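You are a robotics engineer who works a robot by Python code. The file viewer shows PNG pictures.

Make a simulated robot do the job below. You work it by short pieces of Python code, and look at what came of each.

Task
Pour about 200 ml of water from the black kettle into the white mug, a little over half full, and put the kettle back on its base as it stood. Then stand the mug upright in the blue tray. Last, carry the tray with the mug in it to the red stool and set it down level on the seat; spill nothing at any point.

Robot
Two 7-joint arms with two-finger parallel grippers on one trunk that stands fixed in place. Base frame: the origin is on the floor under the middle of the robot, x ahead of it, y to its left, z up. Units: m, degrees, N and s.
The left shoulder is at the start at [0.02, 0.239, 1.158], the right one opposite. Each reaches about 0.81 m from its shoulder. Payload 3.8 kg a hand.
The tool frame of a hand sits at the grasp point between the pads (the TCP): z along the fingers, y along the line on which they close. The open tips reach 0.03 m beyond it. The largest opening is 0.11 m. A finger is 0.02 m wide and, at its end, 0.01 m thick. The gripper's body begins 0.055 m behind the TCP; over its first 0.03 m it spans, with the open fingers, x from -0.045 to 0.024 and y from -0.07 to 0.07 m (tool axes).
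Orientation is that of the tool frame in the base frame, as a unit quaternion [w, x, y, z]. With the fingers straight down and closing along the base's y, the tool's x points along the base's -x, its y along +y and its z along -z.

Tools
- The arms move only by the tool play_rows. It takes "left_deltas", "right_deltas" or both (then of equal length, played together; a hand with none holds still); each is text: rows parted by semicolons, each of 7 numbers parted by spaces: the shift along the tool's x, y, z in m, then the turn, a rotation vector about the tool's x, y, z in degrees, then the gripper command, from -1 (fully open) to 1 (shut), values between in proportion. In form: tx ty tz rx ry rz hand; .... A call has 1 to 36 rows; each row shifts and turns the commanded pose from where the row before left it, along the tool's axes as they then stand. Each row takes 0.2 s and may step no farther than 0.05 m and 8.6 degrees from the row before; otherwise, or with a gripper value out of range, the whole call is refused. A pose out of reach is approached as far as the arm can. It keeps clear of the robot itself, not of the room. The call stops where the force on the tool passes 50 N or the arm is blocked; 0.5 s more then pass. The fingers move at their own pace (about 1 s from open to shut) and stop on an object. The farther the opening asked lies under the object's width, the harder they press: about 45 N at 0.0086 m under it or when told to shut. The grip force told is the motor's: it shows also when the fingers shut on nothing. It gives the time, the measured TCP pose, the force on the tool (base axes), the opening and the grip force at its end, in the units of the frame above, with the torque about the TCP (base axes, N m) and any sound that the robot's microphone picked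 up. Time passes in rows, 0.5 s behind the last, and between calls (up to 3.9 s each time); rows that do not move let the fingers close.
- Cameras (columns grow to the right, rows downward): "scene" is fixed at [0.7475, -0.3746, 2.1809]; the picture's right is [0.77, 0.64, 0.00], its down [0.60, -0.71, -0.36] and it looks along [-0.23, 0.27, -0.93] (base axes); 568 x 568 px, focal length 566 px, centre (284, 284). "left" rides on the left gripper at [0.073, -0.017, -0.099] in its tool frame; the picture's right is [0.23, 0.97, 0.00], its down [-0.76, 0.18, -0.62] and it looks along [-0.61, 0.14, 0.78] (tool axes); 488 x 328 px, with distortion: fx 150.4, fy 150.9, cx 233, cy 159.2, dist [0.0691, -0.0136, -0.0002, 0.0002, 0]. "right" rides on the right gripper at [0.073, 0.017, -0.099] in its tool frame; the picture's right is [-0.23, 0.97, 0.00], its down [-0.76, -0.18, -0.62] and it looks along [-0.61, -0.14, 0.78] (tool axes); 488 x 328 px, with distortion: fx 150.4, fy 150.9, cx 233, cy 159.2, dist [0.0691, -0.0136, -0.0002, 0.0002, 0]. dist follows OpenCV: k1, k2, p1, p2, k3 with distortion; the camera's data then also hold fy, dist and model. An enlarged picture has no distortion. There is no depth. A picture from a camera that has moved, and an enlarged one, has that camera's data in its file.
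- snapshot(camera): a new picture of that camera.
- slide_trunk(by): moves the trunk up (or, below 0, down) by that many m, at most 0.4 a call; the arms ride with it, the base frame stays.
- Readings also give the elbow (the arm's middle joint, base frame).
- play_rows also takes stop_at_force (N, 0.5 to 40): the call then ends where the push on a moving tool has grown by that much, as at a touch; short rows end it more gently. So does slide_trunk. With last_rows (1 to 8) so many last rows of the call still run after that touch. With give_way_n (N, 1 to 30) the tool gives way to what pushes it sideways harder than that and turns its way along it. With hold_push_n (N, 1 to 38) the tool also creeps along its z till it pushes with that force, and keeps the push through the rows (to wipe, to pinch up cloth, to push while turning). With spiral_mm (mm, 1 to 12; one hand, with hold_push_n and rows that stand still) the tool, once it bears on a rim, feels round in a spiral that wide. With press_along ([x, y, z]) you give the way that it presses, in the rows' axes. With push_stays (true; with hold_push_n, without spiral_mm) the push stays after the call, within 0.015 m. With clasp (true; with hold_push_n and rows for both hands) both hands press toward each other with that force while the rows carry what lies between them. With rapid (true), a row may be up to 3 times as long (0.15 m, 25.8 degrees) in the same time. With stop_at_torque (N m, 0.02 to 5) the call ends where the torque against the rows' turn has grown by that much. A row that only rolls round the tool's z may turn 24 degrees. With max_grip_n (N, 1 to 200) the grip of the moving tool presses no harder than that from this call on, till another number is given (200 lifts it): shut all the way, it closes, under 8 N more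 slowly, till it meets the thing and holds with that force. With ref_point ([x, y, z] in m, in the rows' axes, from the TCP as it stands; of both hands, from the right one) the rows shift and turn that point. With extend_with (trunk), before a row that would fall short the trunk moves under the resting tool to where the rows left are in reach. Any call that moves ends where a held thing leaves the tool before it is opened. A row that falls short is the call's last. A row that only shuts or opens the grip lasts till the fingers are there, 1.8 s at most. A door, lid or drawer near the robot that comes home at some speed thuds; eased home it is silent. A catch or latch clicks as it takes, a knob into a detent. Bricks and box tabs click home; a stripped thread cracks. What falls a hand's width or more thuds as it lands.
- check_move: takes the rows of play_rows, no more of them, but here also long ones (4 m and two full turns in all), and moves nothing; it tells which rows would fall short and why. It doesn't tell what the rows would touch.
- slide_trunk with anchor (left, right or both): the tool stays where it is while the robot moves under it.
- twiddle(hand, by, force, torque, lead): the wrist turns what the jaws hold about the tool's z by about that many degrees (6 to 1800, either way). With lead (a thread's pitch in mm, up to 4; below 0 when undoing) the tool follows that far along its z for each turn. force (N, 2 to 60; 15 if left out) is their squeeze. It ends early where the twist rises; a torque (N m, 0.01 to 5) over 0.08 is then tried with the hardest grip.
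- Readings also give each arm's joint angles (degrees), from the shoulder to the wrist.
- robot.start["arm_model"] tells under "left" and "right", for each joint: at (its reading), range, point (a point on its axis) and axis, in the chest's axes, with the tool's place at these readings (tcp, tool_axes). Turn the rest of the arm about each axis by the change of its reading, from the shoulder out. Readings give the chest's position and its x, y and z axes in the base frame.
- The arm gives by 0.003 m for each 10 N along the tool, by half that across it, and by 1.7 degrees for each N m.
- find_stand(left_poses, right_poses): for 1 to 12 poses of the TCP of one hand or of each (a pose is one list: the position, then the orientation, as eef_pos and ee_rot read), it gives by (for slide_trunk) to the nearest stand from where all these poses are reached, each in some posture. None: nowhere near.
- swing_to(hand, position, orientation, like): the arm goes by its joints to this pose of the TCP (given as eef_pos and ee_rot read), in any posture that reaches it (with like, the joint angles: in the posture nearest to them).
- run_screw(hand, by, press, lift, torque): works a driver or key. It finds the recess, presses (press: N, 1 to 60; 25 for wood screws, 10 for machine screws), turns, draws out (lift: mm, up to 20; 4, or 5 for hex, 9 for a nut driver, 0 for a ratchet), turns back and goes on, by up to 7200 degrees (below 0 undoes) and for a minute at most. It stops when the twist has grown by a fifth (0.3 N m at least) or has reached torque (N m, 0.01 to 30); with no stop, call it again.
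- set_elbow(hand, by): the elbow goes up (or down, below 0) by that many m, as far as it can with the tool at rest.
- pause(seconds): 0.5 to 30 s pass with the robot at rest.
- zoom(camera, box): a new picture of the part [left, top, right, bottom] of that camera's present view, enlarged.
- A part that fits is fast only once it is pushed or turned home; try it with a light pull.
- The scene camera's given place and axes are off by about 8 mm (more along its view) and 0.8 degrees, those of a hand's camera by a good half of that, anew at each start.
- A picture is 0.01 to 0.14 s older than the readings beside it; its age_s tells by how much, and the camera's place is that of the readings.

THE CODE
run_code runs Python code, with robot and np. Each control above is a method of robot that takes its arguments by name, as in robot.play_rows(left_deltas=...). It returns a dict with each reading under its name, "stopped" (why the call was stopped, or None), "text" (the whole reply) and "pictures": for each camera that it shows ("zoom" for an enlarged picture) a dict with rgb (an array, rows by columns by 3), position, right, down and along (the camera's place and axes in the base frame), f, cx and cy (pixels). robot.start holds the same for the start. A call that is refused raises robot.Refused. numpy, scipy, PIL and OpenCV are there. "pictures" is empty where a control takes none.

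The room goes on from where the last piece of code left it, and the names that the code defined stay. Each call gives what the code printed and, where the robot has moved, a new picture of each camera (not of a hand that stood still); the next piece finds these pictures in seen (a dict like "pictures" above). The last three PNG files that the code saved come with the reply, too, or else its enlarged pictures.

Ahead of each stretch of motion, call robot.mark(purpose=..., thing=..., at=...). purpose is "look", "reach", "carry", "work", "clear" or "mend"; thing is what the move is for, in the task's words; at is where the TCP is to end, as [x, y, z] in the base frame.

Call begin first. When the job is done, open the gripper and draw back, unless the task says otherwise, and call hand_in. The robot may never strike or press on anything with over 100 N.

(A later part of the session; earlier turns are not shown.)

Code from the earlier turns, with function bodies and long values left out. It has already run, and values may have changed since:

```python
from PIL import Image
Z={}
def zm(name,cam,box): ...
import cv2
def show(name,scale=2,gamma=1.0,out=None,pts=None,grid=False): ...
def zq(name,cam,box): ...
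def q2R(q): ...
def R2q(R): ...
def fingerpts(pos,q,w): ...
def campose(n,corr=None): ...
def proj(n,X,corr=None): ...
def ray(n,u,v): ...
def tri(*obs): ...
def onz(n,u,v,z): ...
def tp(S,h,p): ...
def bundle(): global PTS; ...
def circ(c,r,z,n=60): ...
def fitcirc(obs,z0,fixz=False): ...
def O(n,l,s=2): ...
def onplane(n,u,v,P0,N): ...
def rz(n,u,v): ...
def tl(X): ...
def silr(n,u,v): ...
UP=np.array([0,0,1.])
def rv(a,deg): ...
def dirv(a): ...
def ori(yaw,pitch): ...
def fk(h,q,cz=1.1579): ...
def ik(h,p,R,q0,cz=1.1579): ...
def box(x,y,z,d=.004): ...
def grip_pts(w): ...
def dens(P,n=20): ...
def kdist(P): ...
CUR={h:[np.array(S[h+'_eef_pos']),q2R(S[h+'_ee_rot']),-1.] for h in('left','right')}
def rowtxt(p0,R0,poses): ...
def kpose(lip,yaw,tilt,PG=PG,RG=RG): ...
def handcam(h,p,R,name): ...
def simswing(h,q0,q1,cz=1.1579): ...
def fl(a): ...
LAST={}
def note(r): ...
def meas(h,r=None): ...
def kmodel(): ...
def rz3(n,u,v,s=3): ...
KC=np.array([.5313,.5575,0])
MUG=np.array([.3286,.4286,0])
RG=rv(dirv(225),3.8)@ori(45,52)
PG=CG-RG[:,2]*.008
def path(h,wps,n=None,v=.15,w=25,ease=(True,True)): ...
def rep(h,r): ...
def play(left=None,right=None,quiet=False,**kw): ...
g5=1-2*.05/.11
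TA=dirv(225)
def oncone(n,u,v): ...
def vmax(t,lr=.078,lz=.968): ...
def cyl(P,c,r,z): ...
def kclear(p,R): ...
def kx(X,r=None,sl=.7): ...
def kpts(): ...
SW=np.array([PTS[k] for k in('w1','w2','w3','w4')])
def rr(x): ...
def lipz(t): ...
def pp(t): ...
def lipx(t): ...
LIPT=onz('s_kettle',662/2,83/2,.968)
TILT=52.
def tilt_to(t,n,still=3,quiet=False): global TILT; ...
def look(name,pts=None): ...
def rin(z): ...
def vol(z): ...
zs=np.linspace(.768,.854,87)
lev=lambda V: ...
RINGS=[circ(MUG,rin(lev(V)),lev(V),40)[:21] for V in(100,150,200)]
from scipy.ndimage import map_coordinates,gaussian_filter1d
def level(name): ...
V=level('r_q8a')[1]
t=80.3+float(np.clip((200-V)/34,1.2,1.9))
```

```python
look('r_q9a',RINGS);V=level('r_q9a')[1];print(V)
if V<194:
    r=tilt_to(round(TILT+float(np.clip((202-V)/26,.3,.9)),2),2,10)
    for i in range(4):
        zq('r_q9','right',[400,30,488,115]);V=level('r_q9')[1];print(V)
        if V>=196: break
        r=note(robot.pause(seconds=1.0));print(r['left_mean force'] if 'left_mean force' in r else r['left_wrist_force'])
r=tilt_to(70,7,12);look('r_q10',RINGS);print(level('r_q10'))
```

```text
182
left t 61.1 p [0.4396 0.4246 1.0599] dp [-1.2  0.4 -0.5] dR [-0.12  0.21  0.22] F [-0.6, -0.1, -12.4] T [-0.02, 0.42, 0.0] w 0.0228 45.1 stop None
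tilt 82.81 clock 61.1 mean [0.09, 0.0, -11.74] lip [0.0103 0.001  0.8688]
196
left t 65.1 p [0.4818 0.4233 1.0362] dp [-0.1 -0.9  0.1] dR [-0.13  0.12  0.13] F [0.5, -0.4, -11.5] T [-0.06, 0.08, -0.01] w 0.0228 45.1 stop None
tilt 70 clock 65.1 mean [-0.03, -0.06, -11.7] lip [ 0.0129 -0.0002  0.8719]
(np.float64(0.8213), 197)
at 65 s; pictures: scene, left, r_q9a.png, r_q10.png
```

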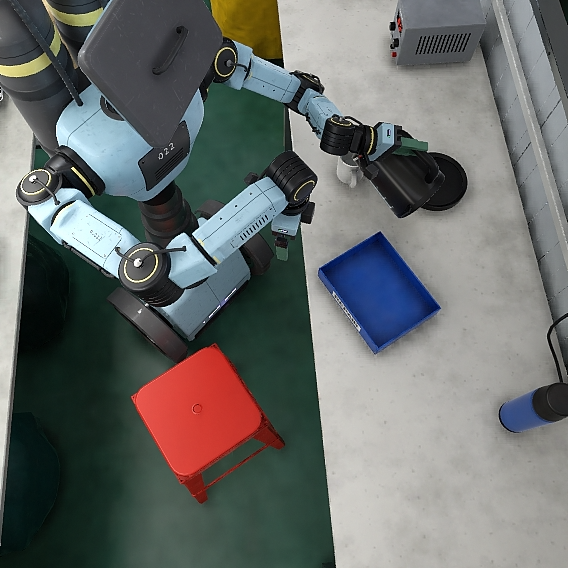

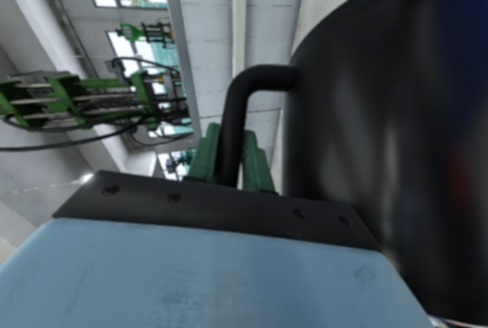

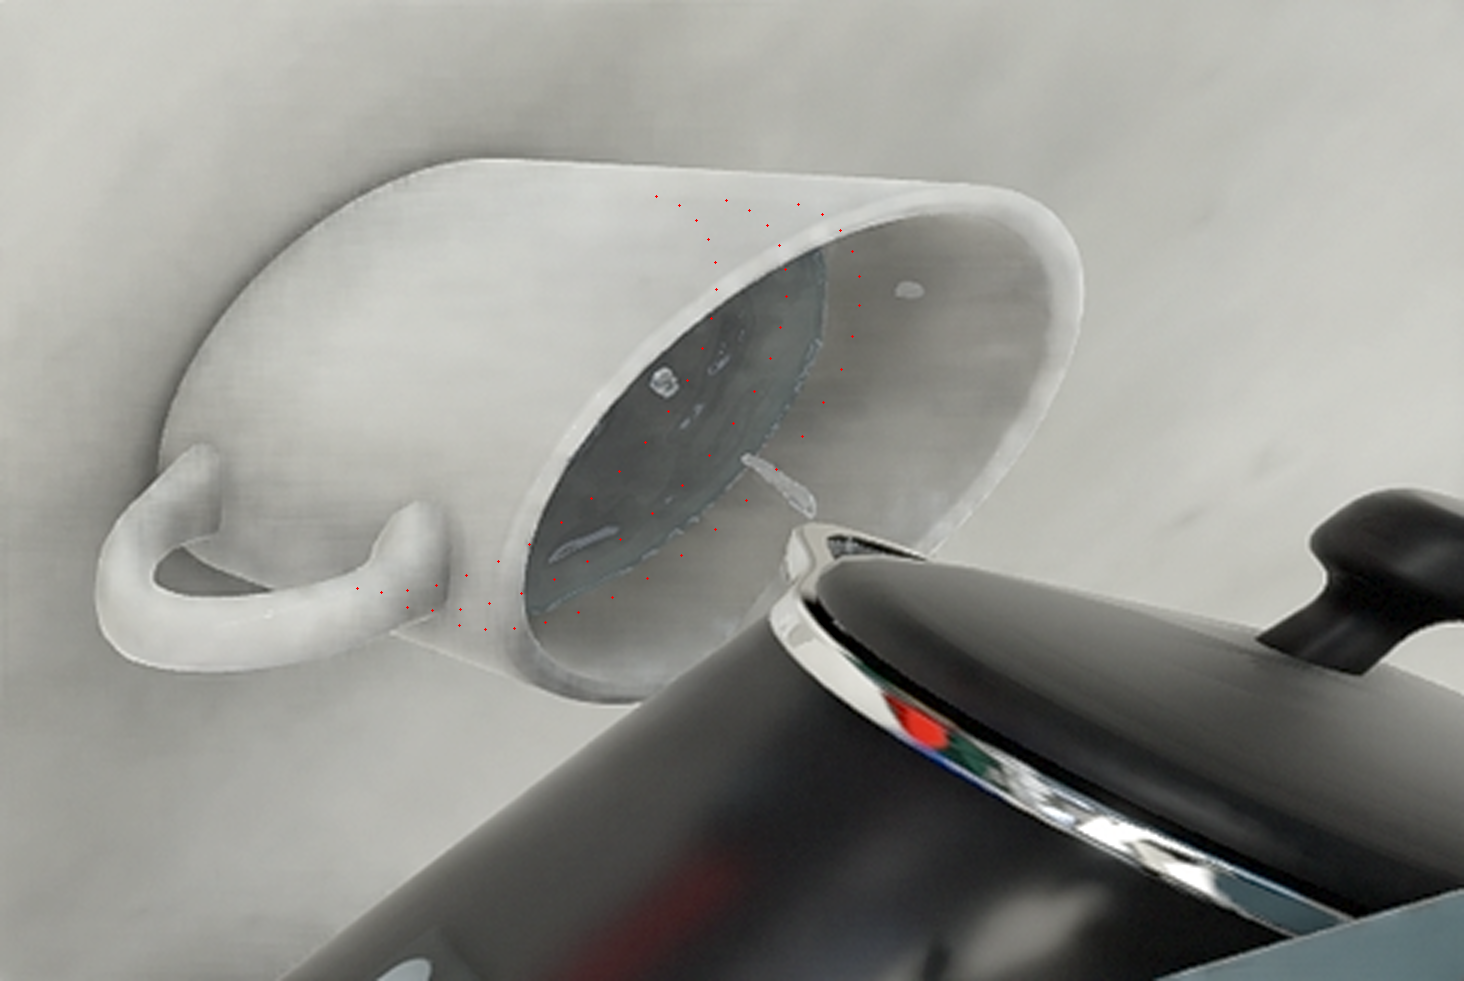

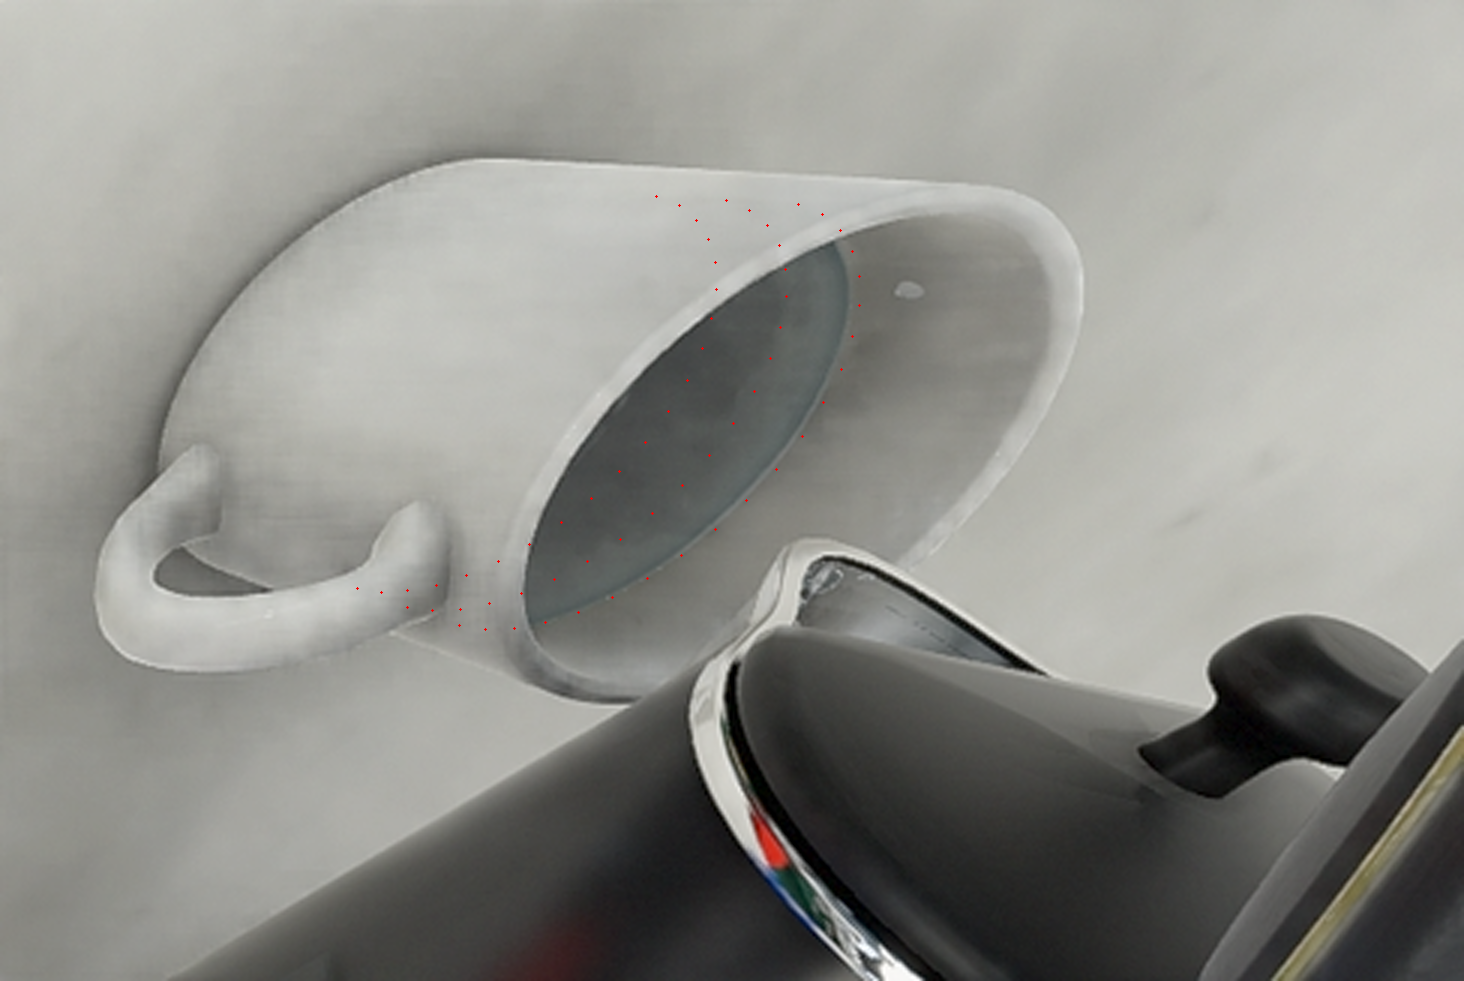

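```python
robot.mark(purpose='carry',thing='black kettle',at=fl(PG))
RB=rv(TA,-.7)@RG
W=[pp(60),pp(52)]+[(*kpose(MUG+UP*z+[x,yy,0],y,t),1) for x,yy,z,y,t in((.035,.008,.957,177,34),(.085,.07,1.005,160,12))]+[(PG+UP*.045+[0,-.004,0],RB,1),(PG+UP*.02,RB,1)]
P=path('left',W,n=28);c=[kclear(p,R) for p,R,_ in P];print({k:min(x[k] for x in c) for k in c[0]})
r=play(P)
zq('s_k8','scene',[385,105,495,215]);show('s_k8',2,.5,pts=[proj('s_k8',kx(np.vstack([LIPT[None],PTS['knob'][None],SW,circ(KC+[.0002,.0006,0],.059,.9743)])))])
zq('l_h8','left',[190,40,330,200])
a,b=[(255*(Z[k]['rgb'].mean(2)/255)**.6).astype(np.uint8) for k in('l_h5','l_h8')]
Image.fromarray(np.dstack([a,b,b])).resize((976,654)).save('hh.png')
print(kx(KC+UP*.776),kx(KC+UP*.976))
```

```text
{'mug': 0.0181, 'mh': 0.0291, 'base': 0.0134, 'tray': 0.0445, 'table': 0.0274}
left t 71.0 p [0.616  0.4664 0.9229] dp [ 1.8 -1.2 -0.4] dR [-0.14 -0.15  0.21] F [0.1, -0.2, -12.0] T [-0.88, -0.84, 0.04] w 0.0229 45.1 stop None
[0.5332 0.5571 0.7945] [0.5327 0.5578 0.9945]
at 71 s; pictures: scene, left, s_k8.png, hh.png
```

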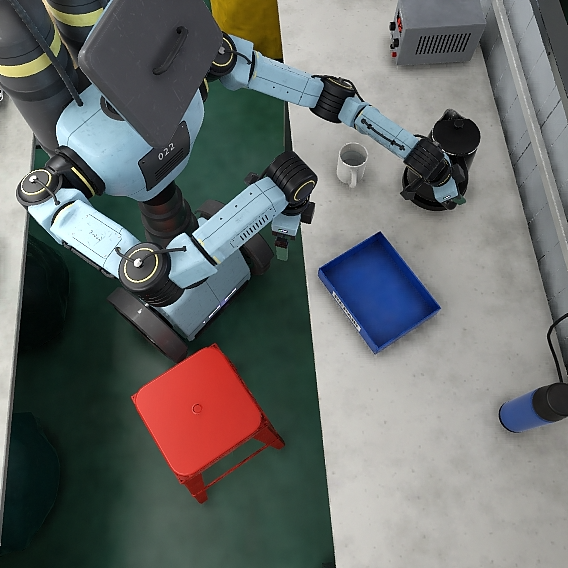

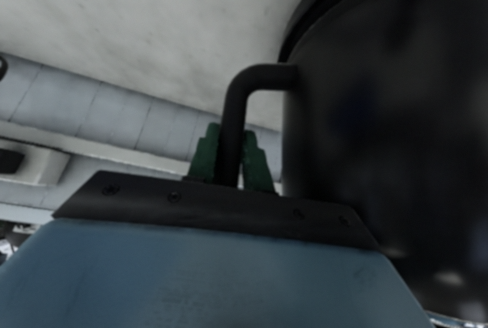

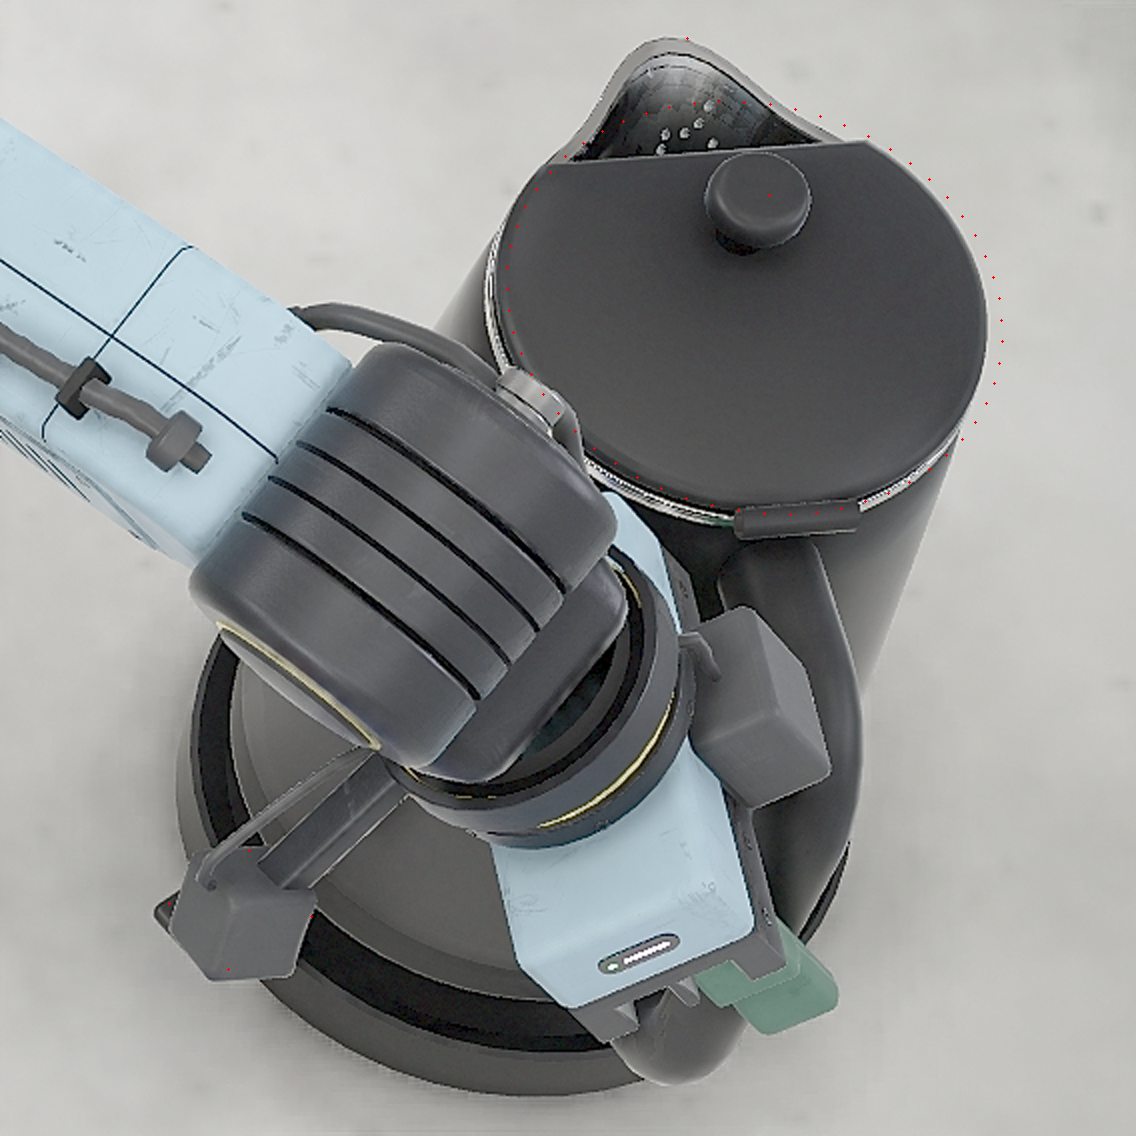

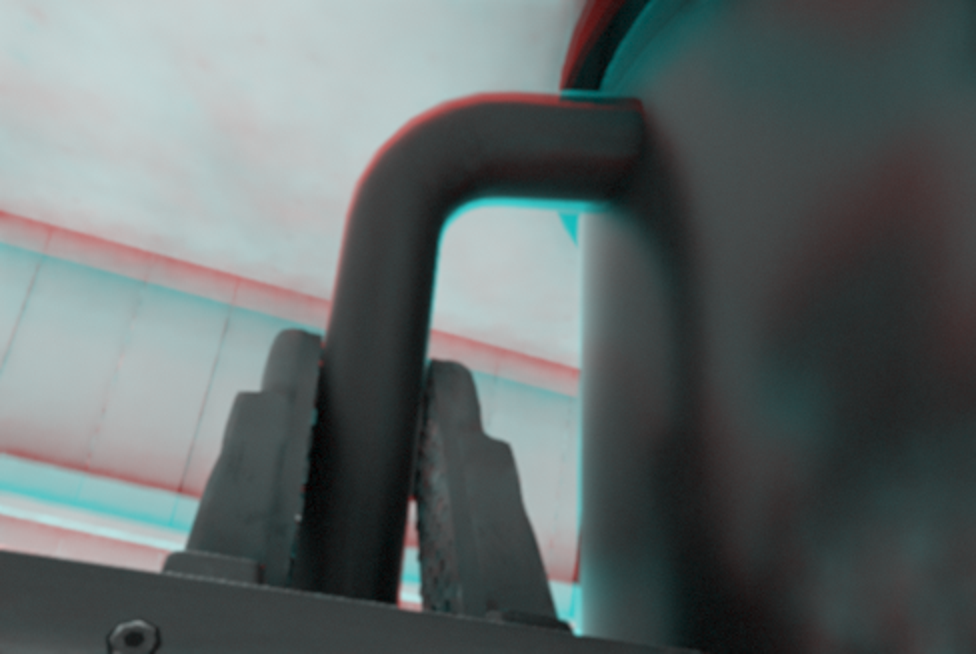

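```python
RB2=rv(UP,-1.2)@RB;PB=PG+[-.0012,0,0]
P=path('left',[(PB+UP*.010,RB2,1),(PB-UP*.003,RB2,1)],n=9)
r=play(P,stop_at_force=9)
zq('s_k9','scene',[385,105,495,215])
def blend(a,b,out='bl.png',s=2):
    a,b=[(255*(Z[k]['rgb'].mean(2)/255)**.5).astype(np.uint8) for k in(a,b)]
    Image.fromarray(cv2.resize(np.dstack([a,b,b]),None,fx=s,fy=s)).save(out)
blend('s_k5','s_k9')
```

```text
left t 73.2 p [0.6133 0.4672 0.9019] dp [ 0.3 -0.4  1.6] dR [ 0.86 -0.24  0.17] F [0.5, -1.4, -3.3] T [-0.42, -0.74, -0.02] w 0.0229 44.4 stop None
at 73 s; pictures: scene, left, bl.png
```

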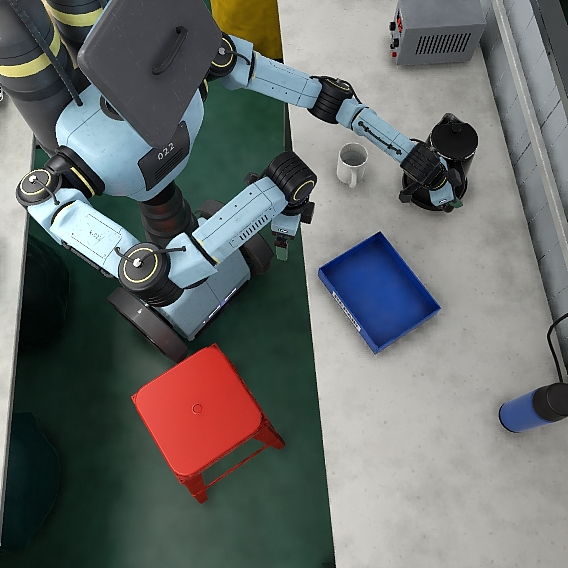

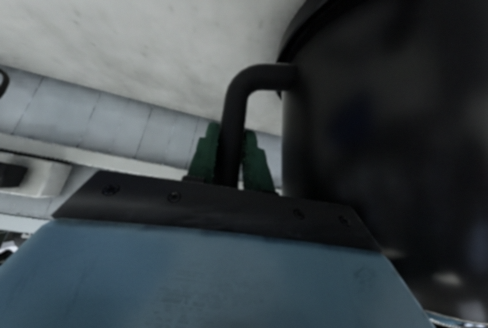

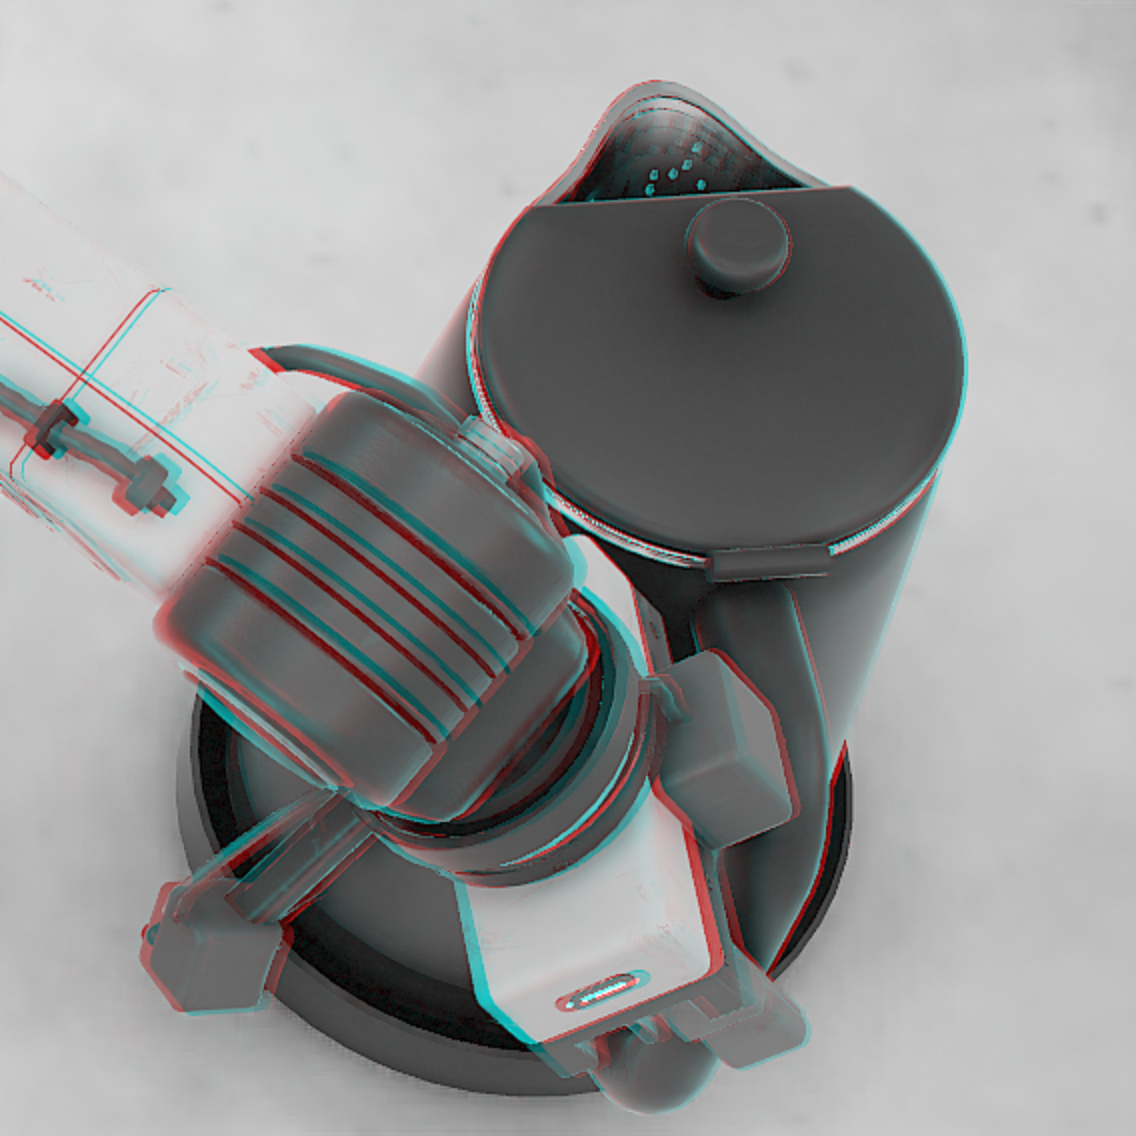

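```python
TC=(PTS['At']+PTS['Bt']+PTS['Ct']+PTS['Dt'])/4;SC=PTS['Sc'].copy();TY=-16.6;XY=np.array([1,1,0]);print(TC,SC)
def fs(**k):
    try: return robot.find_stand(**{a+'_poses':[fl(list(p)+R2q(R)) for p,R in v] for a,v in k.items()})['text']
    except Exception as e: return str(e)
for pitch in (35,45,55,65):
    a=(TC*XY-dirv(TY+90)*.097+UP*.795,ori(TY,pitch));b=(SC*XY-dirv(TY+90)*.097+UP*.575,ori(TY,pitch))
    c=(TC*XY-dirv(TY)*.126+UP*.795,ori(TY+90,pitch));d=(SC*XY-dirv(TY)*.126+UP*.575,ori(TY+90,pitch))
    print(pitch,'long',fs(right=[a]),fs(right=[b]),fs(right=[a,b]),'| short',fs(right=[c]),fs(right=[d]),fs(right=[c,d]))
for yaw in (TY,-35,-50):
  for sh in (0,.03):
    print(yaw,sh,[fs(left=[(SC*XY+dirv(TY+90)*sh+dirv(yaw+90)*.097+UP*.575,ori(yaw,pitch))]) for pitch in (25,35,45)])
```

```text
[0.6104 0.1821 0.8094] [ 0.4112 -0.3349  0.5414]
35 long by: -0.2 by: -0.1 by: -0.2 | short by: -0.2 by: -0.1 by: -0.2
45 long by: -0.2 by: -0.1 by: -0.2 | short by: -0.2 by: -0.1 by: -0.2
55 long by: -0.2 by: -0.1 by: -0.2 | short by: -0.2 by: -0.1 by: -0.2
65 long by: None by: -0.1 by: None | short by: -0.2 by: 0.0 by: -0.2
-16.6 0 ['by: None', 'by: None', 'by: None']
-16.6 0.03 ['by: None', 'by: None', 'by: None']
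-35 0 ['by: None', 'by: None', 'by: None']
-35 0.03 ['by: -0.2', 'by: -0.2', 'by: -0.2']
-50 0 ['by: None', 'by: None', 'by: None']
-50 0.03 ['by: -0.2', 'by: -0.2', 'by: None']
at 73 s; pictures: scene
```

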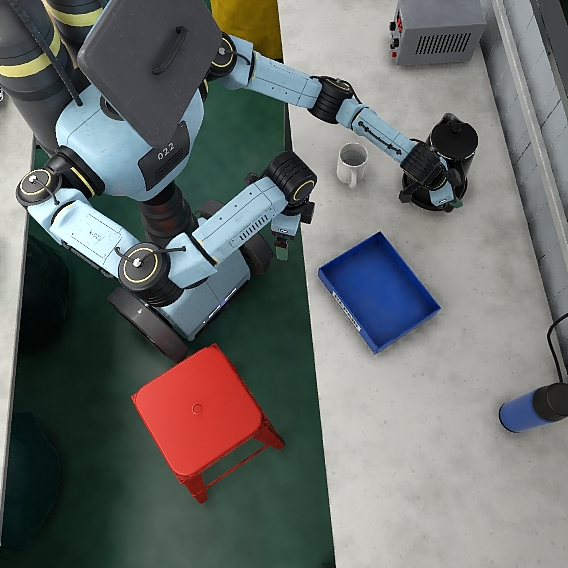

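```python
qr=np.array(LAST['right_joint angles'])
for nm,off,yaw,pitches in (('long',-dirv(TY+90)*.097,TY,(45,55)),('short',-dirv(TY)*.126,TY+90,(45,55,65))):
  for pitch in pitches:
    R=ori(yaw,pitch);a=TC*XY+off+UP*.795;b=SC*XY+off+UP*.575
    poses=[(a+UP*.08,R,0),(a,R,0),(a+UP*.04,R,0),((a+b)/2*XY+UP*.83,R,0),(b+UP*.12,R,0),(b,R,0)]
    print(nm,pitch,robot.check_move(right_deltas=rowtxt(*CUR['right'][:2],poses))['text'])
    for cz in (1.06,.98):
        q=qr.copy();print('  cz',cz)
        for i,(p,R,_) in enumerate(poses):
            q,e=ik('right',p,R,q,cz)
            if i in(1,3,5): print('     ',q.round(0),round(e,1),fk('right',q,cz)[2][3].round(2),fk('right',q,cz)[2][5].round(2))
```

```text
long 45 right hand would fall short: row 5, 6 (row 5: joint 3, 5 at its end (1 is at the shoulder); short by 0.19 m and 1.0 degrees; another posture of the arm reaches the last pose; with extend_with the robot looks for a place from which the rows are in reach)
  cz 1.06
      [  84.  -16. -110.   52. -130.   74.  -81.] 0.0 [ 0.32 -0.12  1.02] [0.45 0.13 0.93]
      [  96.   35. -115.  119. -141.   83.  -67.] 0.0 [ 0.3  -0.4   1.08] [ 0.35 -0.13  0.96]
      [ -16.   17.   13.   98. -164.   42. -172.] 12.4 [-0.04 -0.34  0.76] [ 0.25 -0.4   0.71]
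  cz 0.98
      [  93.  -13. -106.   58. -124.   79.  -83.] 0.0 [ 0.33 -0.14  0.99] [0.45 0.13 0.93]
      [ 104.   38. -109.  122. -130.   86.  -74.] 0.0 [ 0.29 -0.41  1.04] [ 0.35 -0.13  0.96]
      [ -16.   17.   18.  113. -164.   57. -172.] 7.7 [-0.04 -0.34  0.68] [ 0.25 -0.4   0.71]
long 55 right hand would fall short: row 5, 6 (row 5: joint 5 at its end (1 is at the shoulder); short by 0.095 m and 0.0 degrees; another posture of the arm reaches the last pose; with extend_with the robot looks for a place from which the rows are in reach)
  cz 1.06
      [  85.  -16. -107.   47. -120.   72.  -90.] 0.0 [ 0.32 -0.12  1.02] [0.48 0.12 0.95]
      [  95.   37. -110.  116. -129.   79.  -76.] 0.0 [ 0.29 -0.41  1.08] [ 0.38 -0.14  0.99]
      [ -13.   37.   -5.   99. -164.   51. -146.] 1.9 [-0.01 -0.43  0.8 ] [ 0.28 -0.4   0.73]
  cz 0.98
      [  93.  -14. -103.   52. -114.   78.  -92.] 0.0 [ 0.33 -0.13  0.99] [0.48 0.12 0.95]
      [ 103.   39. -105.  118. -119.   84.  -81.] 0.0 [ 0.28 -0.42  1.03] [ 0.38 -0.14  0.99]
      [  55.   77. -101.  113. -164.   46.  -87.] 0.0 [ 0.1  -0.55  0.92] [ 0.28 -0.4   0.73]
short 45 right hand would fall short: row 1, 2, 3, 4 (row 1: joint 7 at its end (1 is at the shoulder); short by 0.023 m and 5.0 degrees; another posture of the arm reaches the last pose; with extend_with the robot looks for a place from which the rows are in reach)
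  cz 1.06
      [  88.   -7. -114.   68.  -90.   23. -172.] 13.0 [ 0.34 -0.17  1.04] [0.44 0.09 0.93]
      [  94.   43. -113.  122. -109.   27. -166.] 0.0 [ 0.27 -0.44  1.06] [ 0.35 -0.17  0.96]
      [  69.   63. -138.   95. -158.  -20. -158.] 0.0 [ 0.16 -0.52  0.98] [ 0.25 -0.43  0.71]
  cz 0.98
      [  93.   -4. -103.   73.  -90.   33. -172.] 12.1 [ 0.34 -0.19  0.99] [0.44 0.09 0.93]
      [  98.   46. -102.  125.  -95.   37. -172.] 0.0 [ 0.26 -0.45  1.01] [ 0.35 -0.17  0.96]
      [  85.   71. -147.  109. -164.  -15. -152.] 22.6 [ 0.14 -0.54  0.95] [ 0.24 -0.42  0.69]
short 55 right hand would fall short: row 1, 2, 3, 4, 5 (row 1: joint 7 at its end (1 is at the shoulder); short by 0.038 m and 8.0 degrees; another posture of the arm reaches the last pose; with extend_with the robot looks for a place from which the rows are in reach)
  cz 1.06
      [  88.  -10. -110.   66.  -90.   36. -172.] 23.1 [ 0.33 -0.15  1.04] [0.43 0.11 0.95]
      [  96.   39. -112.  121. -102.   38. -168.] 0.0 [ 0.29 -0.42  1.08] [ 0.36 -0.14  0.99]
      [  78.   60. -147.  101. -158.   -7. -153.] 0.0 [ 0.19 -0.51  1.  ] [ 0.26 -0.4   0.73]
  cz 0.98
      [  93.   -8. -100.   69.  -90.   46. -172.] 22.4 [ 0.34 -0.17  0.99] [0.44 0.11 0.95]
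      [  97.   42.  -97.  122.  -92.   51. -171.] 0.0 [ 0.28 -0.43  1.01] [ 0.36 -0.14  0.99]
      [  88.   70. -147.  118. -142.    6. -172.] 38.0 [ 0.14 -0.54  0.95] [ 0.24 -0.38  0.71]
short 65 right hand would fall short: row 1, 2, 3, 4, 5, 6 (row 1: joint 7 at its end (1 is at the shoulder); short by 0.057 m and 10.0 degrees; another posture of the arm reaches the last pose; with extend_with the robot looks for a place from which the rows are in reach)
  cz 1.06
      [  88.  -13. -107.   62.  -90.   48. -172.] 35.3 [ 0.33 -0.14  1.04] [0.43 0.13 0.97]
      [  96.   34. -108.  118.  -97.   50. -168.] 0.0 [ 0.3  -0.4   1.08] [ 0.37 -0.12  1.  ]
      [  81.   58. -147.  107. -137.    8. -172.] 7.8 [ 0.2  -0.5   1.01] [ 0.26 -0.37  0.75]
  cz 0.98
      [  93.  -11.  -97.   65.  -90.   58. -172.] 34.8 [ 0.33 -0.15  0.99] [0.43 0.13 0.96]
      [  96.   37.  -93.  119.  -89.   63. -171.] 0.0 [ 0.29 -0.41  1.01] [ 0.37 -0.12  1.  ]
      [  91.   67. -147.  122. -137.   21. -172.] 34.2 [ 0.16 -0.53  0.96] [ 0.25 -0.35  0.74]
at 73 s; pictures: scene
```

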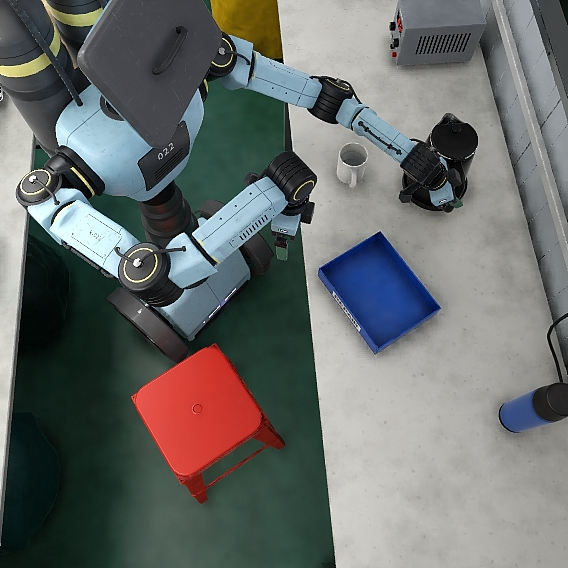

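```python
off=-dirv(TY+90)*.097
for pitch in (50,55,60):
    R=ori(TY,pitch);a=TC*XY+off+UP*.795;b=SC*XY+off+UP*.575
    poses=[(a+UP*.08,R,0),(a,R,0),(a+UP*.03,R,0),((a+b)/2*XY+UP*.825,R,0),(b*XY+UP*.825,R,0),(b*XY+UP*.79,R,0),(b*XY+UP*.76,R,0),(b*XY+UP*.73,R,0)]
    print(pitch,robot.check_move(right_deltas=rowtxt(*CUR['right'][:2],poses))['text'])
    for cz in (1.158,1.12):
      for q in (qr.copy(),np.array([70,-10,-70,50,40,-60,80.])):
        print('  cz',cz)
        for i,(p,R,_) in enumerate(poses):
            q,e=ik('right',p,R,q,cz)
            if i in(1,3,4,6): print('     ',q.round(0),round(e,1),fk('right',q,cz)[2][3].round(2),fk('right',q,cz)[2][5].round(2))
```

```text
50 right hand would fall short: row 6, 8 (row 6: joint 5 at its end (1 is at the shoulder); short by 0.021 m and 0.0 degrees; another posture of the arm reaches the last pose; with extend_with the robot looks for a place from which the rows are in reach)
  cz 1.158
      [  70.  -23. -111.   30. -132.   62.  -88.] 0.0 [ 0.29 -0.09  1.05] [0.47 0.12 0.94]
      [  83.   33. -117.  109. -148.   75.  -66.] 0.0 [ 0.3  -0.39  1.11] [ 0.37 -0.13  0.97]
      [  83.   84. -122.  124. -163.   50.  -87.] 0.0 [ 0.08 -0.56  1.13] [ 0.27 -0.39  0.97]
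      [ -18.   46.   -2.  115. -164.   57. -137.] 0.1 [-0.02 -0.47  0.93] [ 0.27 -0.39  0.91]
  cz 1.158
      [ 63. -22. -88.  30.  25. -66.  85.] 0.0 [ 0.28 -0.09  1.03] [0.47 0.12 0.94]
      [ 61.  37. -89. 109.  22. -85.  95.] 0.0 [ 0.26 -0.41  1.02] [ 0.37 -0.13  0.97]
      [ 56.  85. -93. 124.  18. -51.  89.] 0.0 [ 0.07 -0.56  1.12] [ 0.27 -0.39  0.97]
      [ 50.  78. -96. 115.   7. -48.  99.] 0.0 [ 0.09 -0.55  1.09] [ 0.27 -0.39  0.91]
  cz 1.12
      [  77.  -19. -111.   41. -128.   67.  -85.] 0.0 [ 0.31 -0.11  1.04] [0.47 0.12 0.94]
      [  89.   34. -117.  113. -143.   77.  -67.] 0.0 [ 0.3 -0.4  1.1] [ 0.37 -0.13  0.97]
      [  88.   88. -120.  128. -156.   53.  -95.] 0.0 [ 0.06 -0.56  1.1 ] [ 0.27 -0.39  0.97]
      [   2.   78.  -37.  120. -164.   52. -100.] 0.1 [ 0.05 -0.55  1.03] [ 0.27 -0.39  0.91]
  cz 1.12
      [ 67. -18. -87.  41.  27. -73.  86.] 0.0 [ 0.29 -0.11  1.  ] [0.47 0.12 0.94]
      [ 64.  38. -87. 113.  26. -88.  94.] 0.0 [ 0.27 -0.41  1.  ] [ 0.37 -0.13  0.97]
      [ 60.  88. -91. 128.  25. -54.  84.] 0.0 [ 0.05 -0.56  1.1 ] [ 0.27 -0.39  0.97]
      [ 53.  82. -95. 120.  13. -50.  93.] 0.0 [ 0.08 -0.55  1.07] [ 0.27 -0.39  0.91]
55 every row is in reach
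  cz 1.158
      [  66.  -23.  -92.   26. -143.   65.  -98.] 0.5 [ 0.28 -0.09  1.04] [0.48 0.12 0.95]
      [  66.   37.  -93.  108. -149.   82.  -84.] 0.0 [ 0.27 -0.41  1.05] [ 0.38 -0.14  0.98]
      [  63.   84.  -97.  122. -152.   51.  -97.] 0.0 [ 0.07 -0.56  1.13] [ 0.28 -0.4   0.98]
      [  56.   78. -100.  114. -163.   46.  -88.] 0.0 [ 0.1  -0.55  1.1 ] [ 0.28 -0.4   0.92]
  cz 1.158
      [ 66. -23. -90.  26.  35. -65.  81.] 0.5 [ 0.28 -0.09  1.04] [0.48 0.12 0.95]
      [ 64.  37. -91. 108.  30. -83.  95.] 0.0 [ 0.27 -0.41  1.04] [ 0.38 -0.14  0.98]
      [ 60.  84. -95. 122.  28. -51.  82.] 0.0 [ 0.07 -0.56  1.13] [ 0.28 -0.4   0.98]
      [ 54.  78. -98. 114.  17. -47.  91.] 0.0 [ 0.1  -0.55  1.1 ] [ 0.28 -0.4   0.92]
  cz 1.12
      [  77.  -20. -110.   37. -123.   66.  -91.] 0.0 [ 0.3  -0.1   1.04] [0.48 0.12 0.95]
      [  89.   35. -114.  112. -137.   75.  -72.] 0.0 [ 0.3 -0.4  1.1] [ 0.38 -0.14  0.98]
      [  88.   87. -117.  126. -146.   54. -102.] 0.0 [ 0.06 -0.56  1.11] [ 0.28 -0.4   0.98]
      [  80.   81. -121.  119. -158.   48.  -89.] 0.0 [ 0.09 -0.55  1.09] [ 0.28 -0.4   0.92]
  cz 1.12
      [ 67. -18. -84.  37.  32. -73.  81.] 0.0 [ 0.29 -0.11  1.01] [0.48 0.12 0.95]
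      [ 63.  38. -83. 112.  32. -88.  90.] 0.0 [ 0.26 -0.41  1.  ] [ 0.38 -0.14  0.98]
      [ 59.  88. -87. 126.  34. -55.  77.] 0.0 [ 0.06 -0.56  1.1 ] [ 0.28 -0.4   0.98]
      [ 53.  82. -91. 119.  23. -50.  85.] 0.0 [ 0.08 -0.55  1.07] [ 0.28 -0.4   0.92]
60 right hand would fall short: row 2 (row 2: the arm would meet the robot's body; short by 0.015 m and 0.0 degrees; another posture of the arm reaches the last pose; with extend_with the robot looks for a place from which the rows are in reach)
  cz 1.158
      [  67.  -23.  -90.   24. -137.   65. -103.] 3.8 [ 0.28 -0.09  1.05] [0.49 0.11 0.96]
      [  67.   37.  -92.  106. -143.   81.  -87.] 0.0 [ 0.27 -0.41  1.05] [ 0.39 -0.14  0.99]
      [  63.   84.  -95.  121. -143.   52. -104.] 0.0 [ 0.08 -0.56  1.13] [ 0.29 -0.4   0.99]
      [  57.   77.  -98.  113. -152.   47.  -96.] 0.0 [ 0.1  -0.55  1.1 ] [ 0.29 -0.4   0.92]
  cz 1.158
      [ 67. -23. -90.  24.  42. -65.  77.] 3.8 [ 0.28 -0.09  1.05] [0.49 0.11 0.96]
      [ 67.  37. -91. 106.  37. -81.  93.] 0.0 [ 0.27 -0.41  1.05] [ 0.39 -0.14  0.99]
      [ 63.  84. -95. 121.  37. -53.  76.] 0.0 [ 0.08 -0.56  1.13] [ 0.29 -0.4   0.99]
      [ 56.  78. -98. 113.  28. -47.  84.] 0.0 [ 0.1  -0.55  1.1 ] [ 0.29 -0.4   0.92]
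  cz 1.12
      [  77.  -21. -108.   33. -117.   66.  -98.] 0.0 [ 0.3  -0.1   1.05] [0.49 0.12 0.96]
      [  88.   35. -112.  110. -131.   73.  -77.] 0.0 [ 0.3 -0.4  1.1] [ 0.39 -0.14  0.99]
      [  88.   86. -115.  124. -137.   55. -108.] 0.0 [ 0.07 -0.56  1.11] [ 0.29 -0.4   0.99]
      [  80.   80. -119.  118. -148.   48.  -97.] 0.0 [ 0.1  -0.55  1.09] [ 0.29 -0.4   0.92]
  cz 1.12
      [ 68. -20. -81.  33.  36. -72.  76.] 0.0 [ 0.29 -0.1   1.02] [0.49 0.12 0.96]
      [ 62.  38. -80. 110.  37. -89.  87.] 0.0 [ 0.26 -0.41  1.  ] [ 0.39 -0.14  0.99]
      [ 58.  87. -83. 124.  44. -57.  71.] 0.0 [ 0.06 -0.56  1.1 ] [ 0.29 -0.4   0.99]
      [ 52.  81. -87. 118.  33. -51.  77.] 0.0 [ 0.08 -0.55  1.07] [ 0.29 -0.4   0.92]
at 73 s; pictures: scene
```

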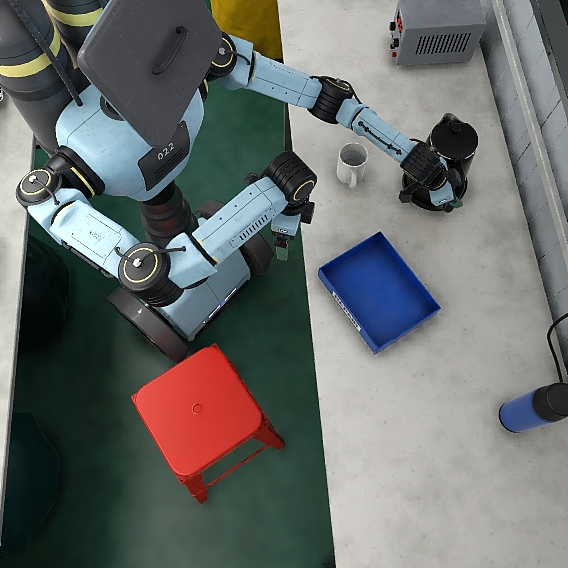

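```python
RM=ori(-15,65);PM=MUG+UP*.828-RM[:,2]*.002
MT=TC*XY+dirv(TY+90)*.015;PT=PM+(MT-MUG)
pc,Rc=CUR['left'][:2]
W1=[(PB-dirv(45)*.07+UP*.03,RB2,g5)]
W2=[(np.array([.44,.40,.95]),ori(20,58),-1),(PM-RM[:,2]*.085+[.02,0,.01],RM,-1),(PM,RM,-1)]
W3=[(PM+UP*.07,RM,1),(PT+UP*.07,RM,1),(PT,RM,1),(PT-RM[:,2]*.1,RM,-1)]
print(robot.check_move(left_deltas=rowtxt(pc,Rc,W1+W2+W3))['text'])
q=np.array(LAST['left_joint angles'])
for p,R,g_ in path('left',W1+W2,n=22)+W3:
    q,e=ik('left',p,R,q);G=np.vstack(list(grip_pts((1-g_)*.055).values())+[box((.055,.095),(-.035,0),(-.125,-.085))])@R.T+p
    print(p,round(g_,2),fl(kdist(G)),cyl(G,MUG,.04,.855),q.round(0),round(e,1),fk('left',q)[2][3].round(2),fk('left',q)[2][5].round(2))
```

```text
every row is in reach
[0.6122 0.4665 0.901 ] 0.98 [0.0036, -0.0106] 0.1664 [ 47.  39. -31.  72.  20. -79.  56.] 0.0 [0.23 0.43 1.  ] [0.52 0.39 1.05]
[0.6083 0.461  0.9046] 0.89 [0.0075, -0.0088] 0.1659 [ 47.  39. -31.  74.  20. -80.  57.] 0.0 [0.23 0.43 1.  ] [0.52 0.39 1.05]
[0.6001 0.4498 0.9119] 0.71 [0.0167, -0.0065] 0.1648 [ 46.  39. -31.  79.  20. -83.  58.] 0.0 [0.22 0.43 1.  ] [0.51 0.37 1.06]
[0.587  0.4343 0.9219] 0.46 [0.0308, 0.012] 0.1638 [ 45.  40. -31.  84.  20. -87.  60.] 0.0 [0.22 0.44 0.99] [0.5  0.36 1.07]
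[0.5689 0.4203 0.9316] 0.16 [0.0314, 0.0367] 0.1589 [ 43.  41. -30.  91.  21. -92.  62.] 0.0 [0.21 0.44 0.99] [0.48 0.35 1.08]
[0.5457 0.4133 0.9375] -0.14 [0.0279, 0.0601] 0.1468 [ 40.  44. -29.  98.  22. -95.  64.] 0.0 [0.2  0.45 0.99] [0.46 0.34 1.09]
[0.5178 0.4075 0.9427] -0.46 [0.0303, 0.0784] 0.1356 [ 36.  48. -27. 106.  27. -96.  62.] 0.0 [0.18 0.47 0.99] [0.43 0.34 1.1 ]
[0.4888 0.4033 0.9468] -0.74 [0.0387, 0.097] 0.1154 [ 32.  53. -24. 113.  33. -96.  59.] 0.0 [0.15 0.49 1.  ] [0.39 0.35 1.1 ]
[0.4609 0.4007 0.9493] -0.94 [0.0502, 0.1155] 0.0994 [ 27.  58. -20. 118.  39. -94.  56.] 0.0 [0.13 0.51 1.01] [0.37 0.36 1.11]
[0.4363 0.4001 0.95  ] -1.0 [0.0624, 0.1319] 0.0877 [ 21.  63. -16. 123.  45. -90.  53.] 0.0 [0.1  0.52 1.02] [0.34 0.37 1.11]
[0.4114 0.4032 0.9489] -1.0 [0.0741, 0.1477] 0.0763 [ 12.  70. -10. 126.  51. -84.  50.] 0.0 [0.07 0.54 1.05] [0.32 0.38 1.11]
[0.3854 0.4098 0.9462] -1.0 [0.0859, 0.164] 0.0667 [ -5.  70.   7. 129.  56. -82.  40.] 0.0 [0.04 0.54 1.05] [0.29 0.4  1.11]
[0.3603 0.4182 0.9419] -1.0 [0.0975, 0.18] 0.0592 [-16.  64.  22. 131.  60. -84.  27.] 0.0 [0.01 0.53 1.03] [0.27 0.42 1.11]
[0.3385 0.4267 0.9361] -1.0 [0.1081, 0.1947] 0.0524 [-23.  60.  30. 131.  63. -85.  15.] 0.0 [-0.01  0.53  1.01] [0.25 0.44 1.11]
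[0.3223 0.4338 0.9289] -1.0 [0.1162, 0.2067] 0.0439 [-27.  57.  35. 131.  66. -86.   7.] 0.0 [-0.03  0.52  1.  ] [0.24 0.45 1.1 ]
[0.3138 0.4378 0.9203] -1.0 [0.1201, 0.2143] 0.0358 [-29.  55.  37. 130.  67. -86.   2.] 0.0 [-0.04  0.51  1.  ] [0.24 0.46 1.09]
[0.3136 0.4376 0.907 ] -1.0 [0.1187, 0.218] 0.0237 [-30.  54.  35. 130.  65. -84.   1.] 0.0 [-0.05  0.51  0.99] [0.24 0.46 1.08]
[0.3164 0.4354 0.8818] -1.0 [0.1139, 0.2192] 0.0116 [-30.  53.  31. 128.  62. -81.  -0.] 0.0 [-0.05  0.51  0.99] [0.24 0.46 1.05]
[0.3207 0.4326 0.857 ] -1.0 [0.108, 0.2114] 0.0132 [-29.  52.  27. 126.  59. -78.  -1.] 0.0 [-0.05  0.5   0.98] [0.24 0.45 1.03]
[0.3248 0.4303 0.8399] -1.0 [0.103, 0.2064] 0.0143 [-28.  51.  23. 124.  57. -75.  -1.] 0.0 [-0.05  0.5   0.97] [0.25 0.45 1.01]
[0.3273 0.4291 0.8315] -1.0 [0.1002, 0.2041] 0.0149 [-27.  51.  21. 123.  56. -74.  -2.] 0.0 [-0.04  0.5   0.97] [0.25 0.45 1.  ]
[0.3278 0.4288 0.8298] -1.0 [0.0997, 0.2037] 0.015 [-27.  51.  21. 123.  56. -74.  -2.] 0.0 [-0.04  0.5   0.97] [0.25 0.45 1.  ]
[0.3278 0.4288 0.8998] 1 [0.1432, 0.2208] 0.0134 [-25.  55.  29. 128.  63. -83.   3.] 0.0 [-0.03  0.51  0.99] [0.25 0.45 1.07]
[0.6139 0.1967 0.8998] 1 [0.2309, 0.2005] 0.2357 [ 47.  12. -20.  77.  24. -92.   3.] 0.0 [0.27 0.29 0.96] [0.54 0.22 1.07]
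[0.6139 0.1967 0.8298] 1 [0.2249, 0.1978] 0.2129 [ 42.  11. -21.  71.  22. -82.   2.] 0.0 [0.25 0.29 0.94] [0.54 0.22 1.  ]
[0.573  0.2076 0.9204] -1 [0.2086, 0.182] 0.2139 [  42.   15.  -19.   90.   26. -100.    6.] 0.0 [0.25 0.31 0.94] [0.5  0.23 1.09]
at 73 s; pictures: scene
```

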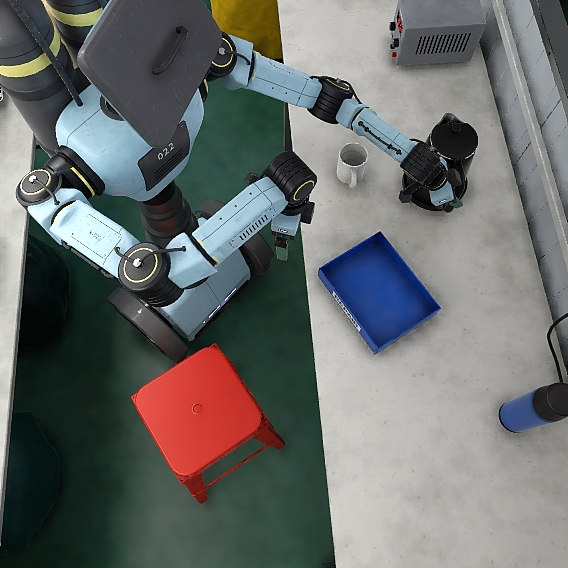

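```python
robot.mark(purpose='clear',thing='black kettle',at=fl(W1[0][0]))
pc,Rc=CUR['left'][:2];CUR['left'][2]=g5
P=[(pc,Rc,g5)]*3+path('left',W1,n=5)
r=play(P)
if not r['stopped'] and np.linalg.norm(r['left_wrist_force'])<3:
    robot.mark(purpose='reach',thing='white mug',at=fl(PM))
    r=play(path('left',W2,n=19));print(r['left_joint angles'],r['left_elbow'])
zq('s_k10','scene',[385,105,495,215]);blend('s_kettle','s_k10')
zq('l_m1','left',[130,50,350,215]);show('l_m1',2,.8,pts=[proj('l_m1',circ(MUG,.04,.854)),proj('l_m1',circ(MUG,.037,.761))])
zq('r_m1','right',[350,0,488,125]);show('r_m1',2,.8)
```

```text
left t 77.0 p [0.5651 0.4181 0.9338] dp [ 1.6 -0.   0.5] dR [-0.16 -0.03  0.24] F [0.5, 0.4, -0.1] T [0.02, 0.0, -0.03] w 0.0497 0.0 stop None
left t 81.1 p [0.3285 0.4274 0.8308] dp [ 0.7 -1.4  1. ] dR [ 0.11 -0.17  0.08] F [-0.2, -0.1, -0.5] T [0.0, 0.0, -0.02] w 0.11 0.1 stop None
[-30.4, 56.9, 19.9, 123.2, 57.1, -68.7, 3.1] [-0.0407, 0.514, 0.9983]
at 81 s; pictures: scene, left, bl.png, l_m1.png, r_m1.png
```

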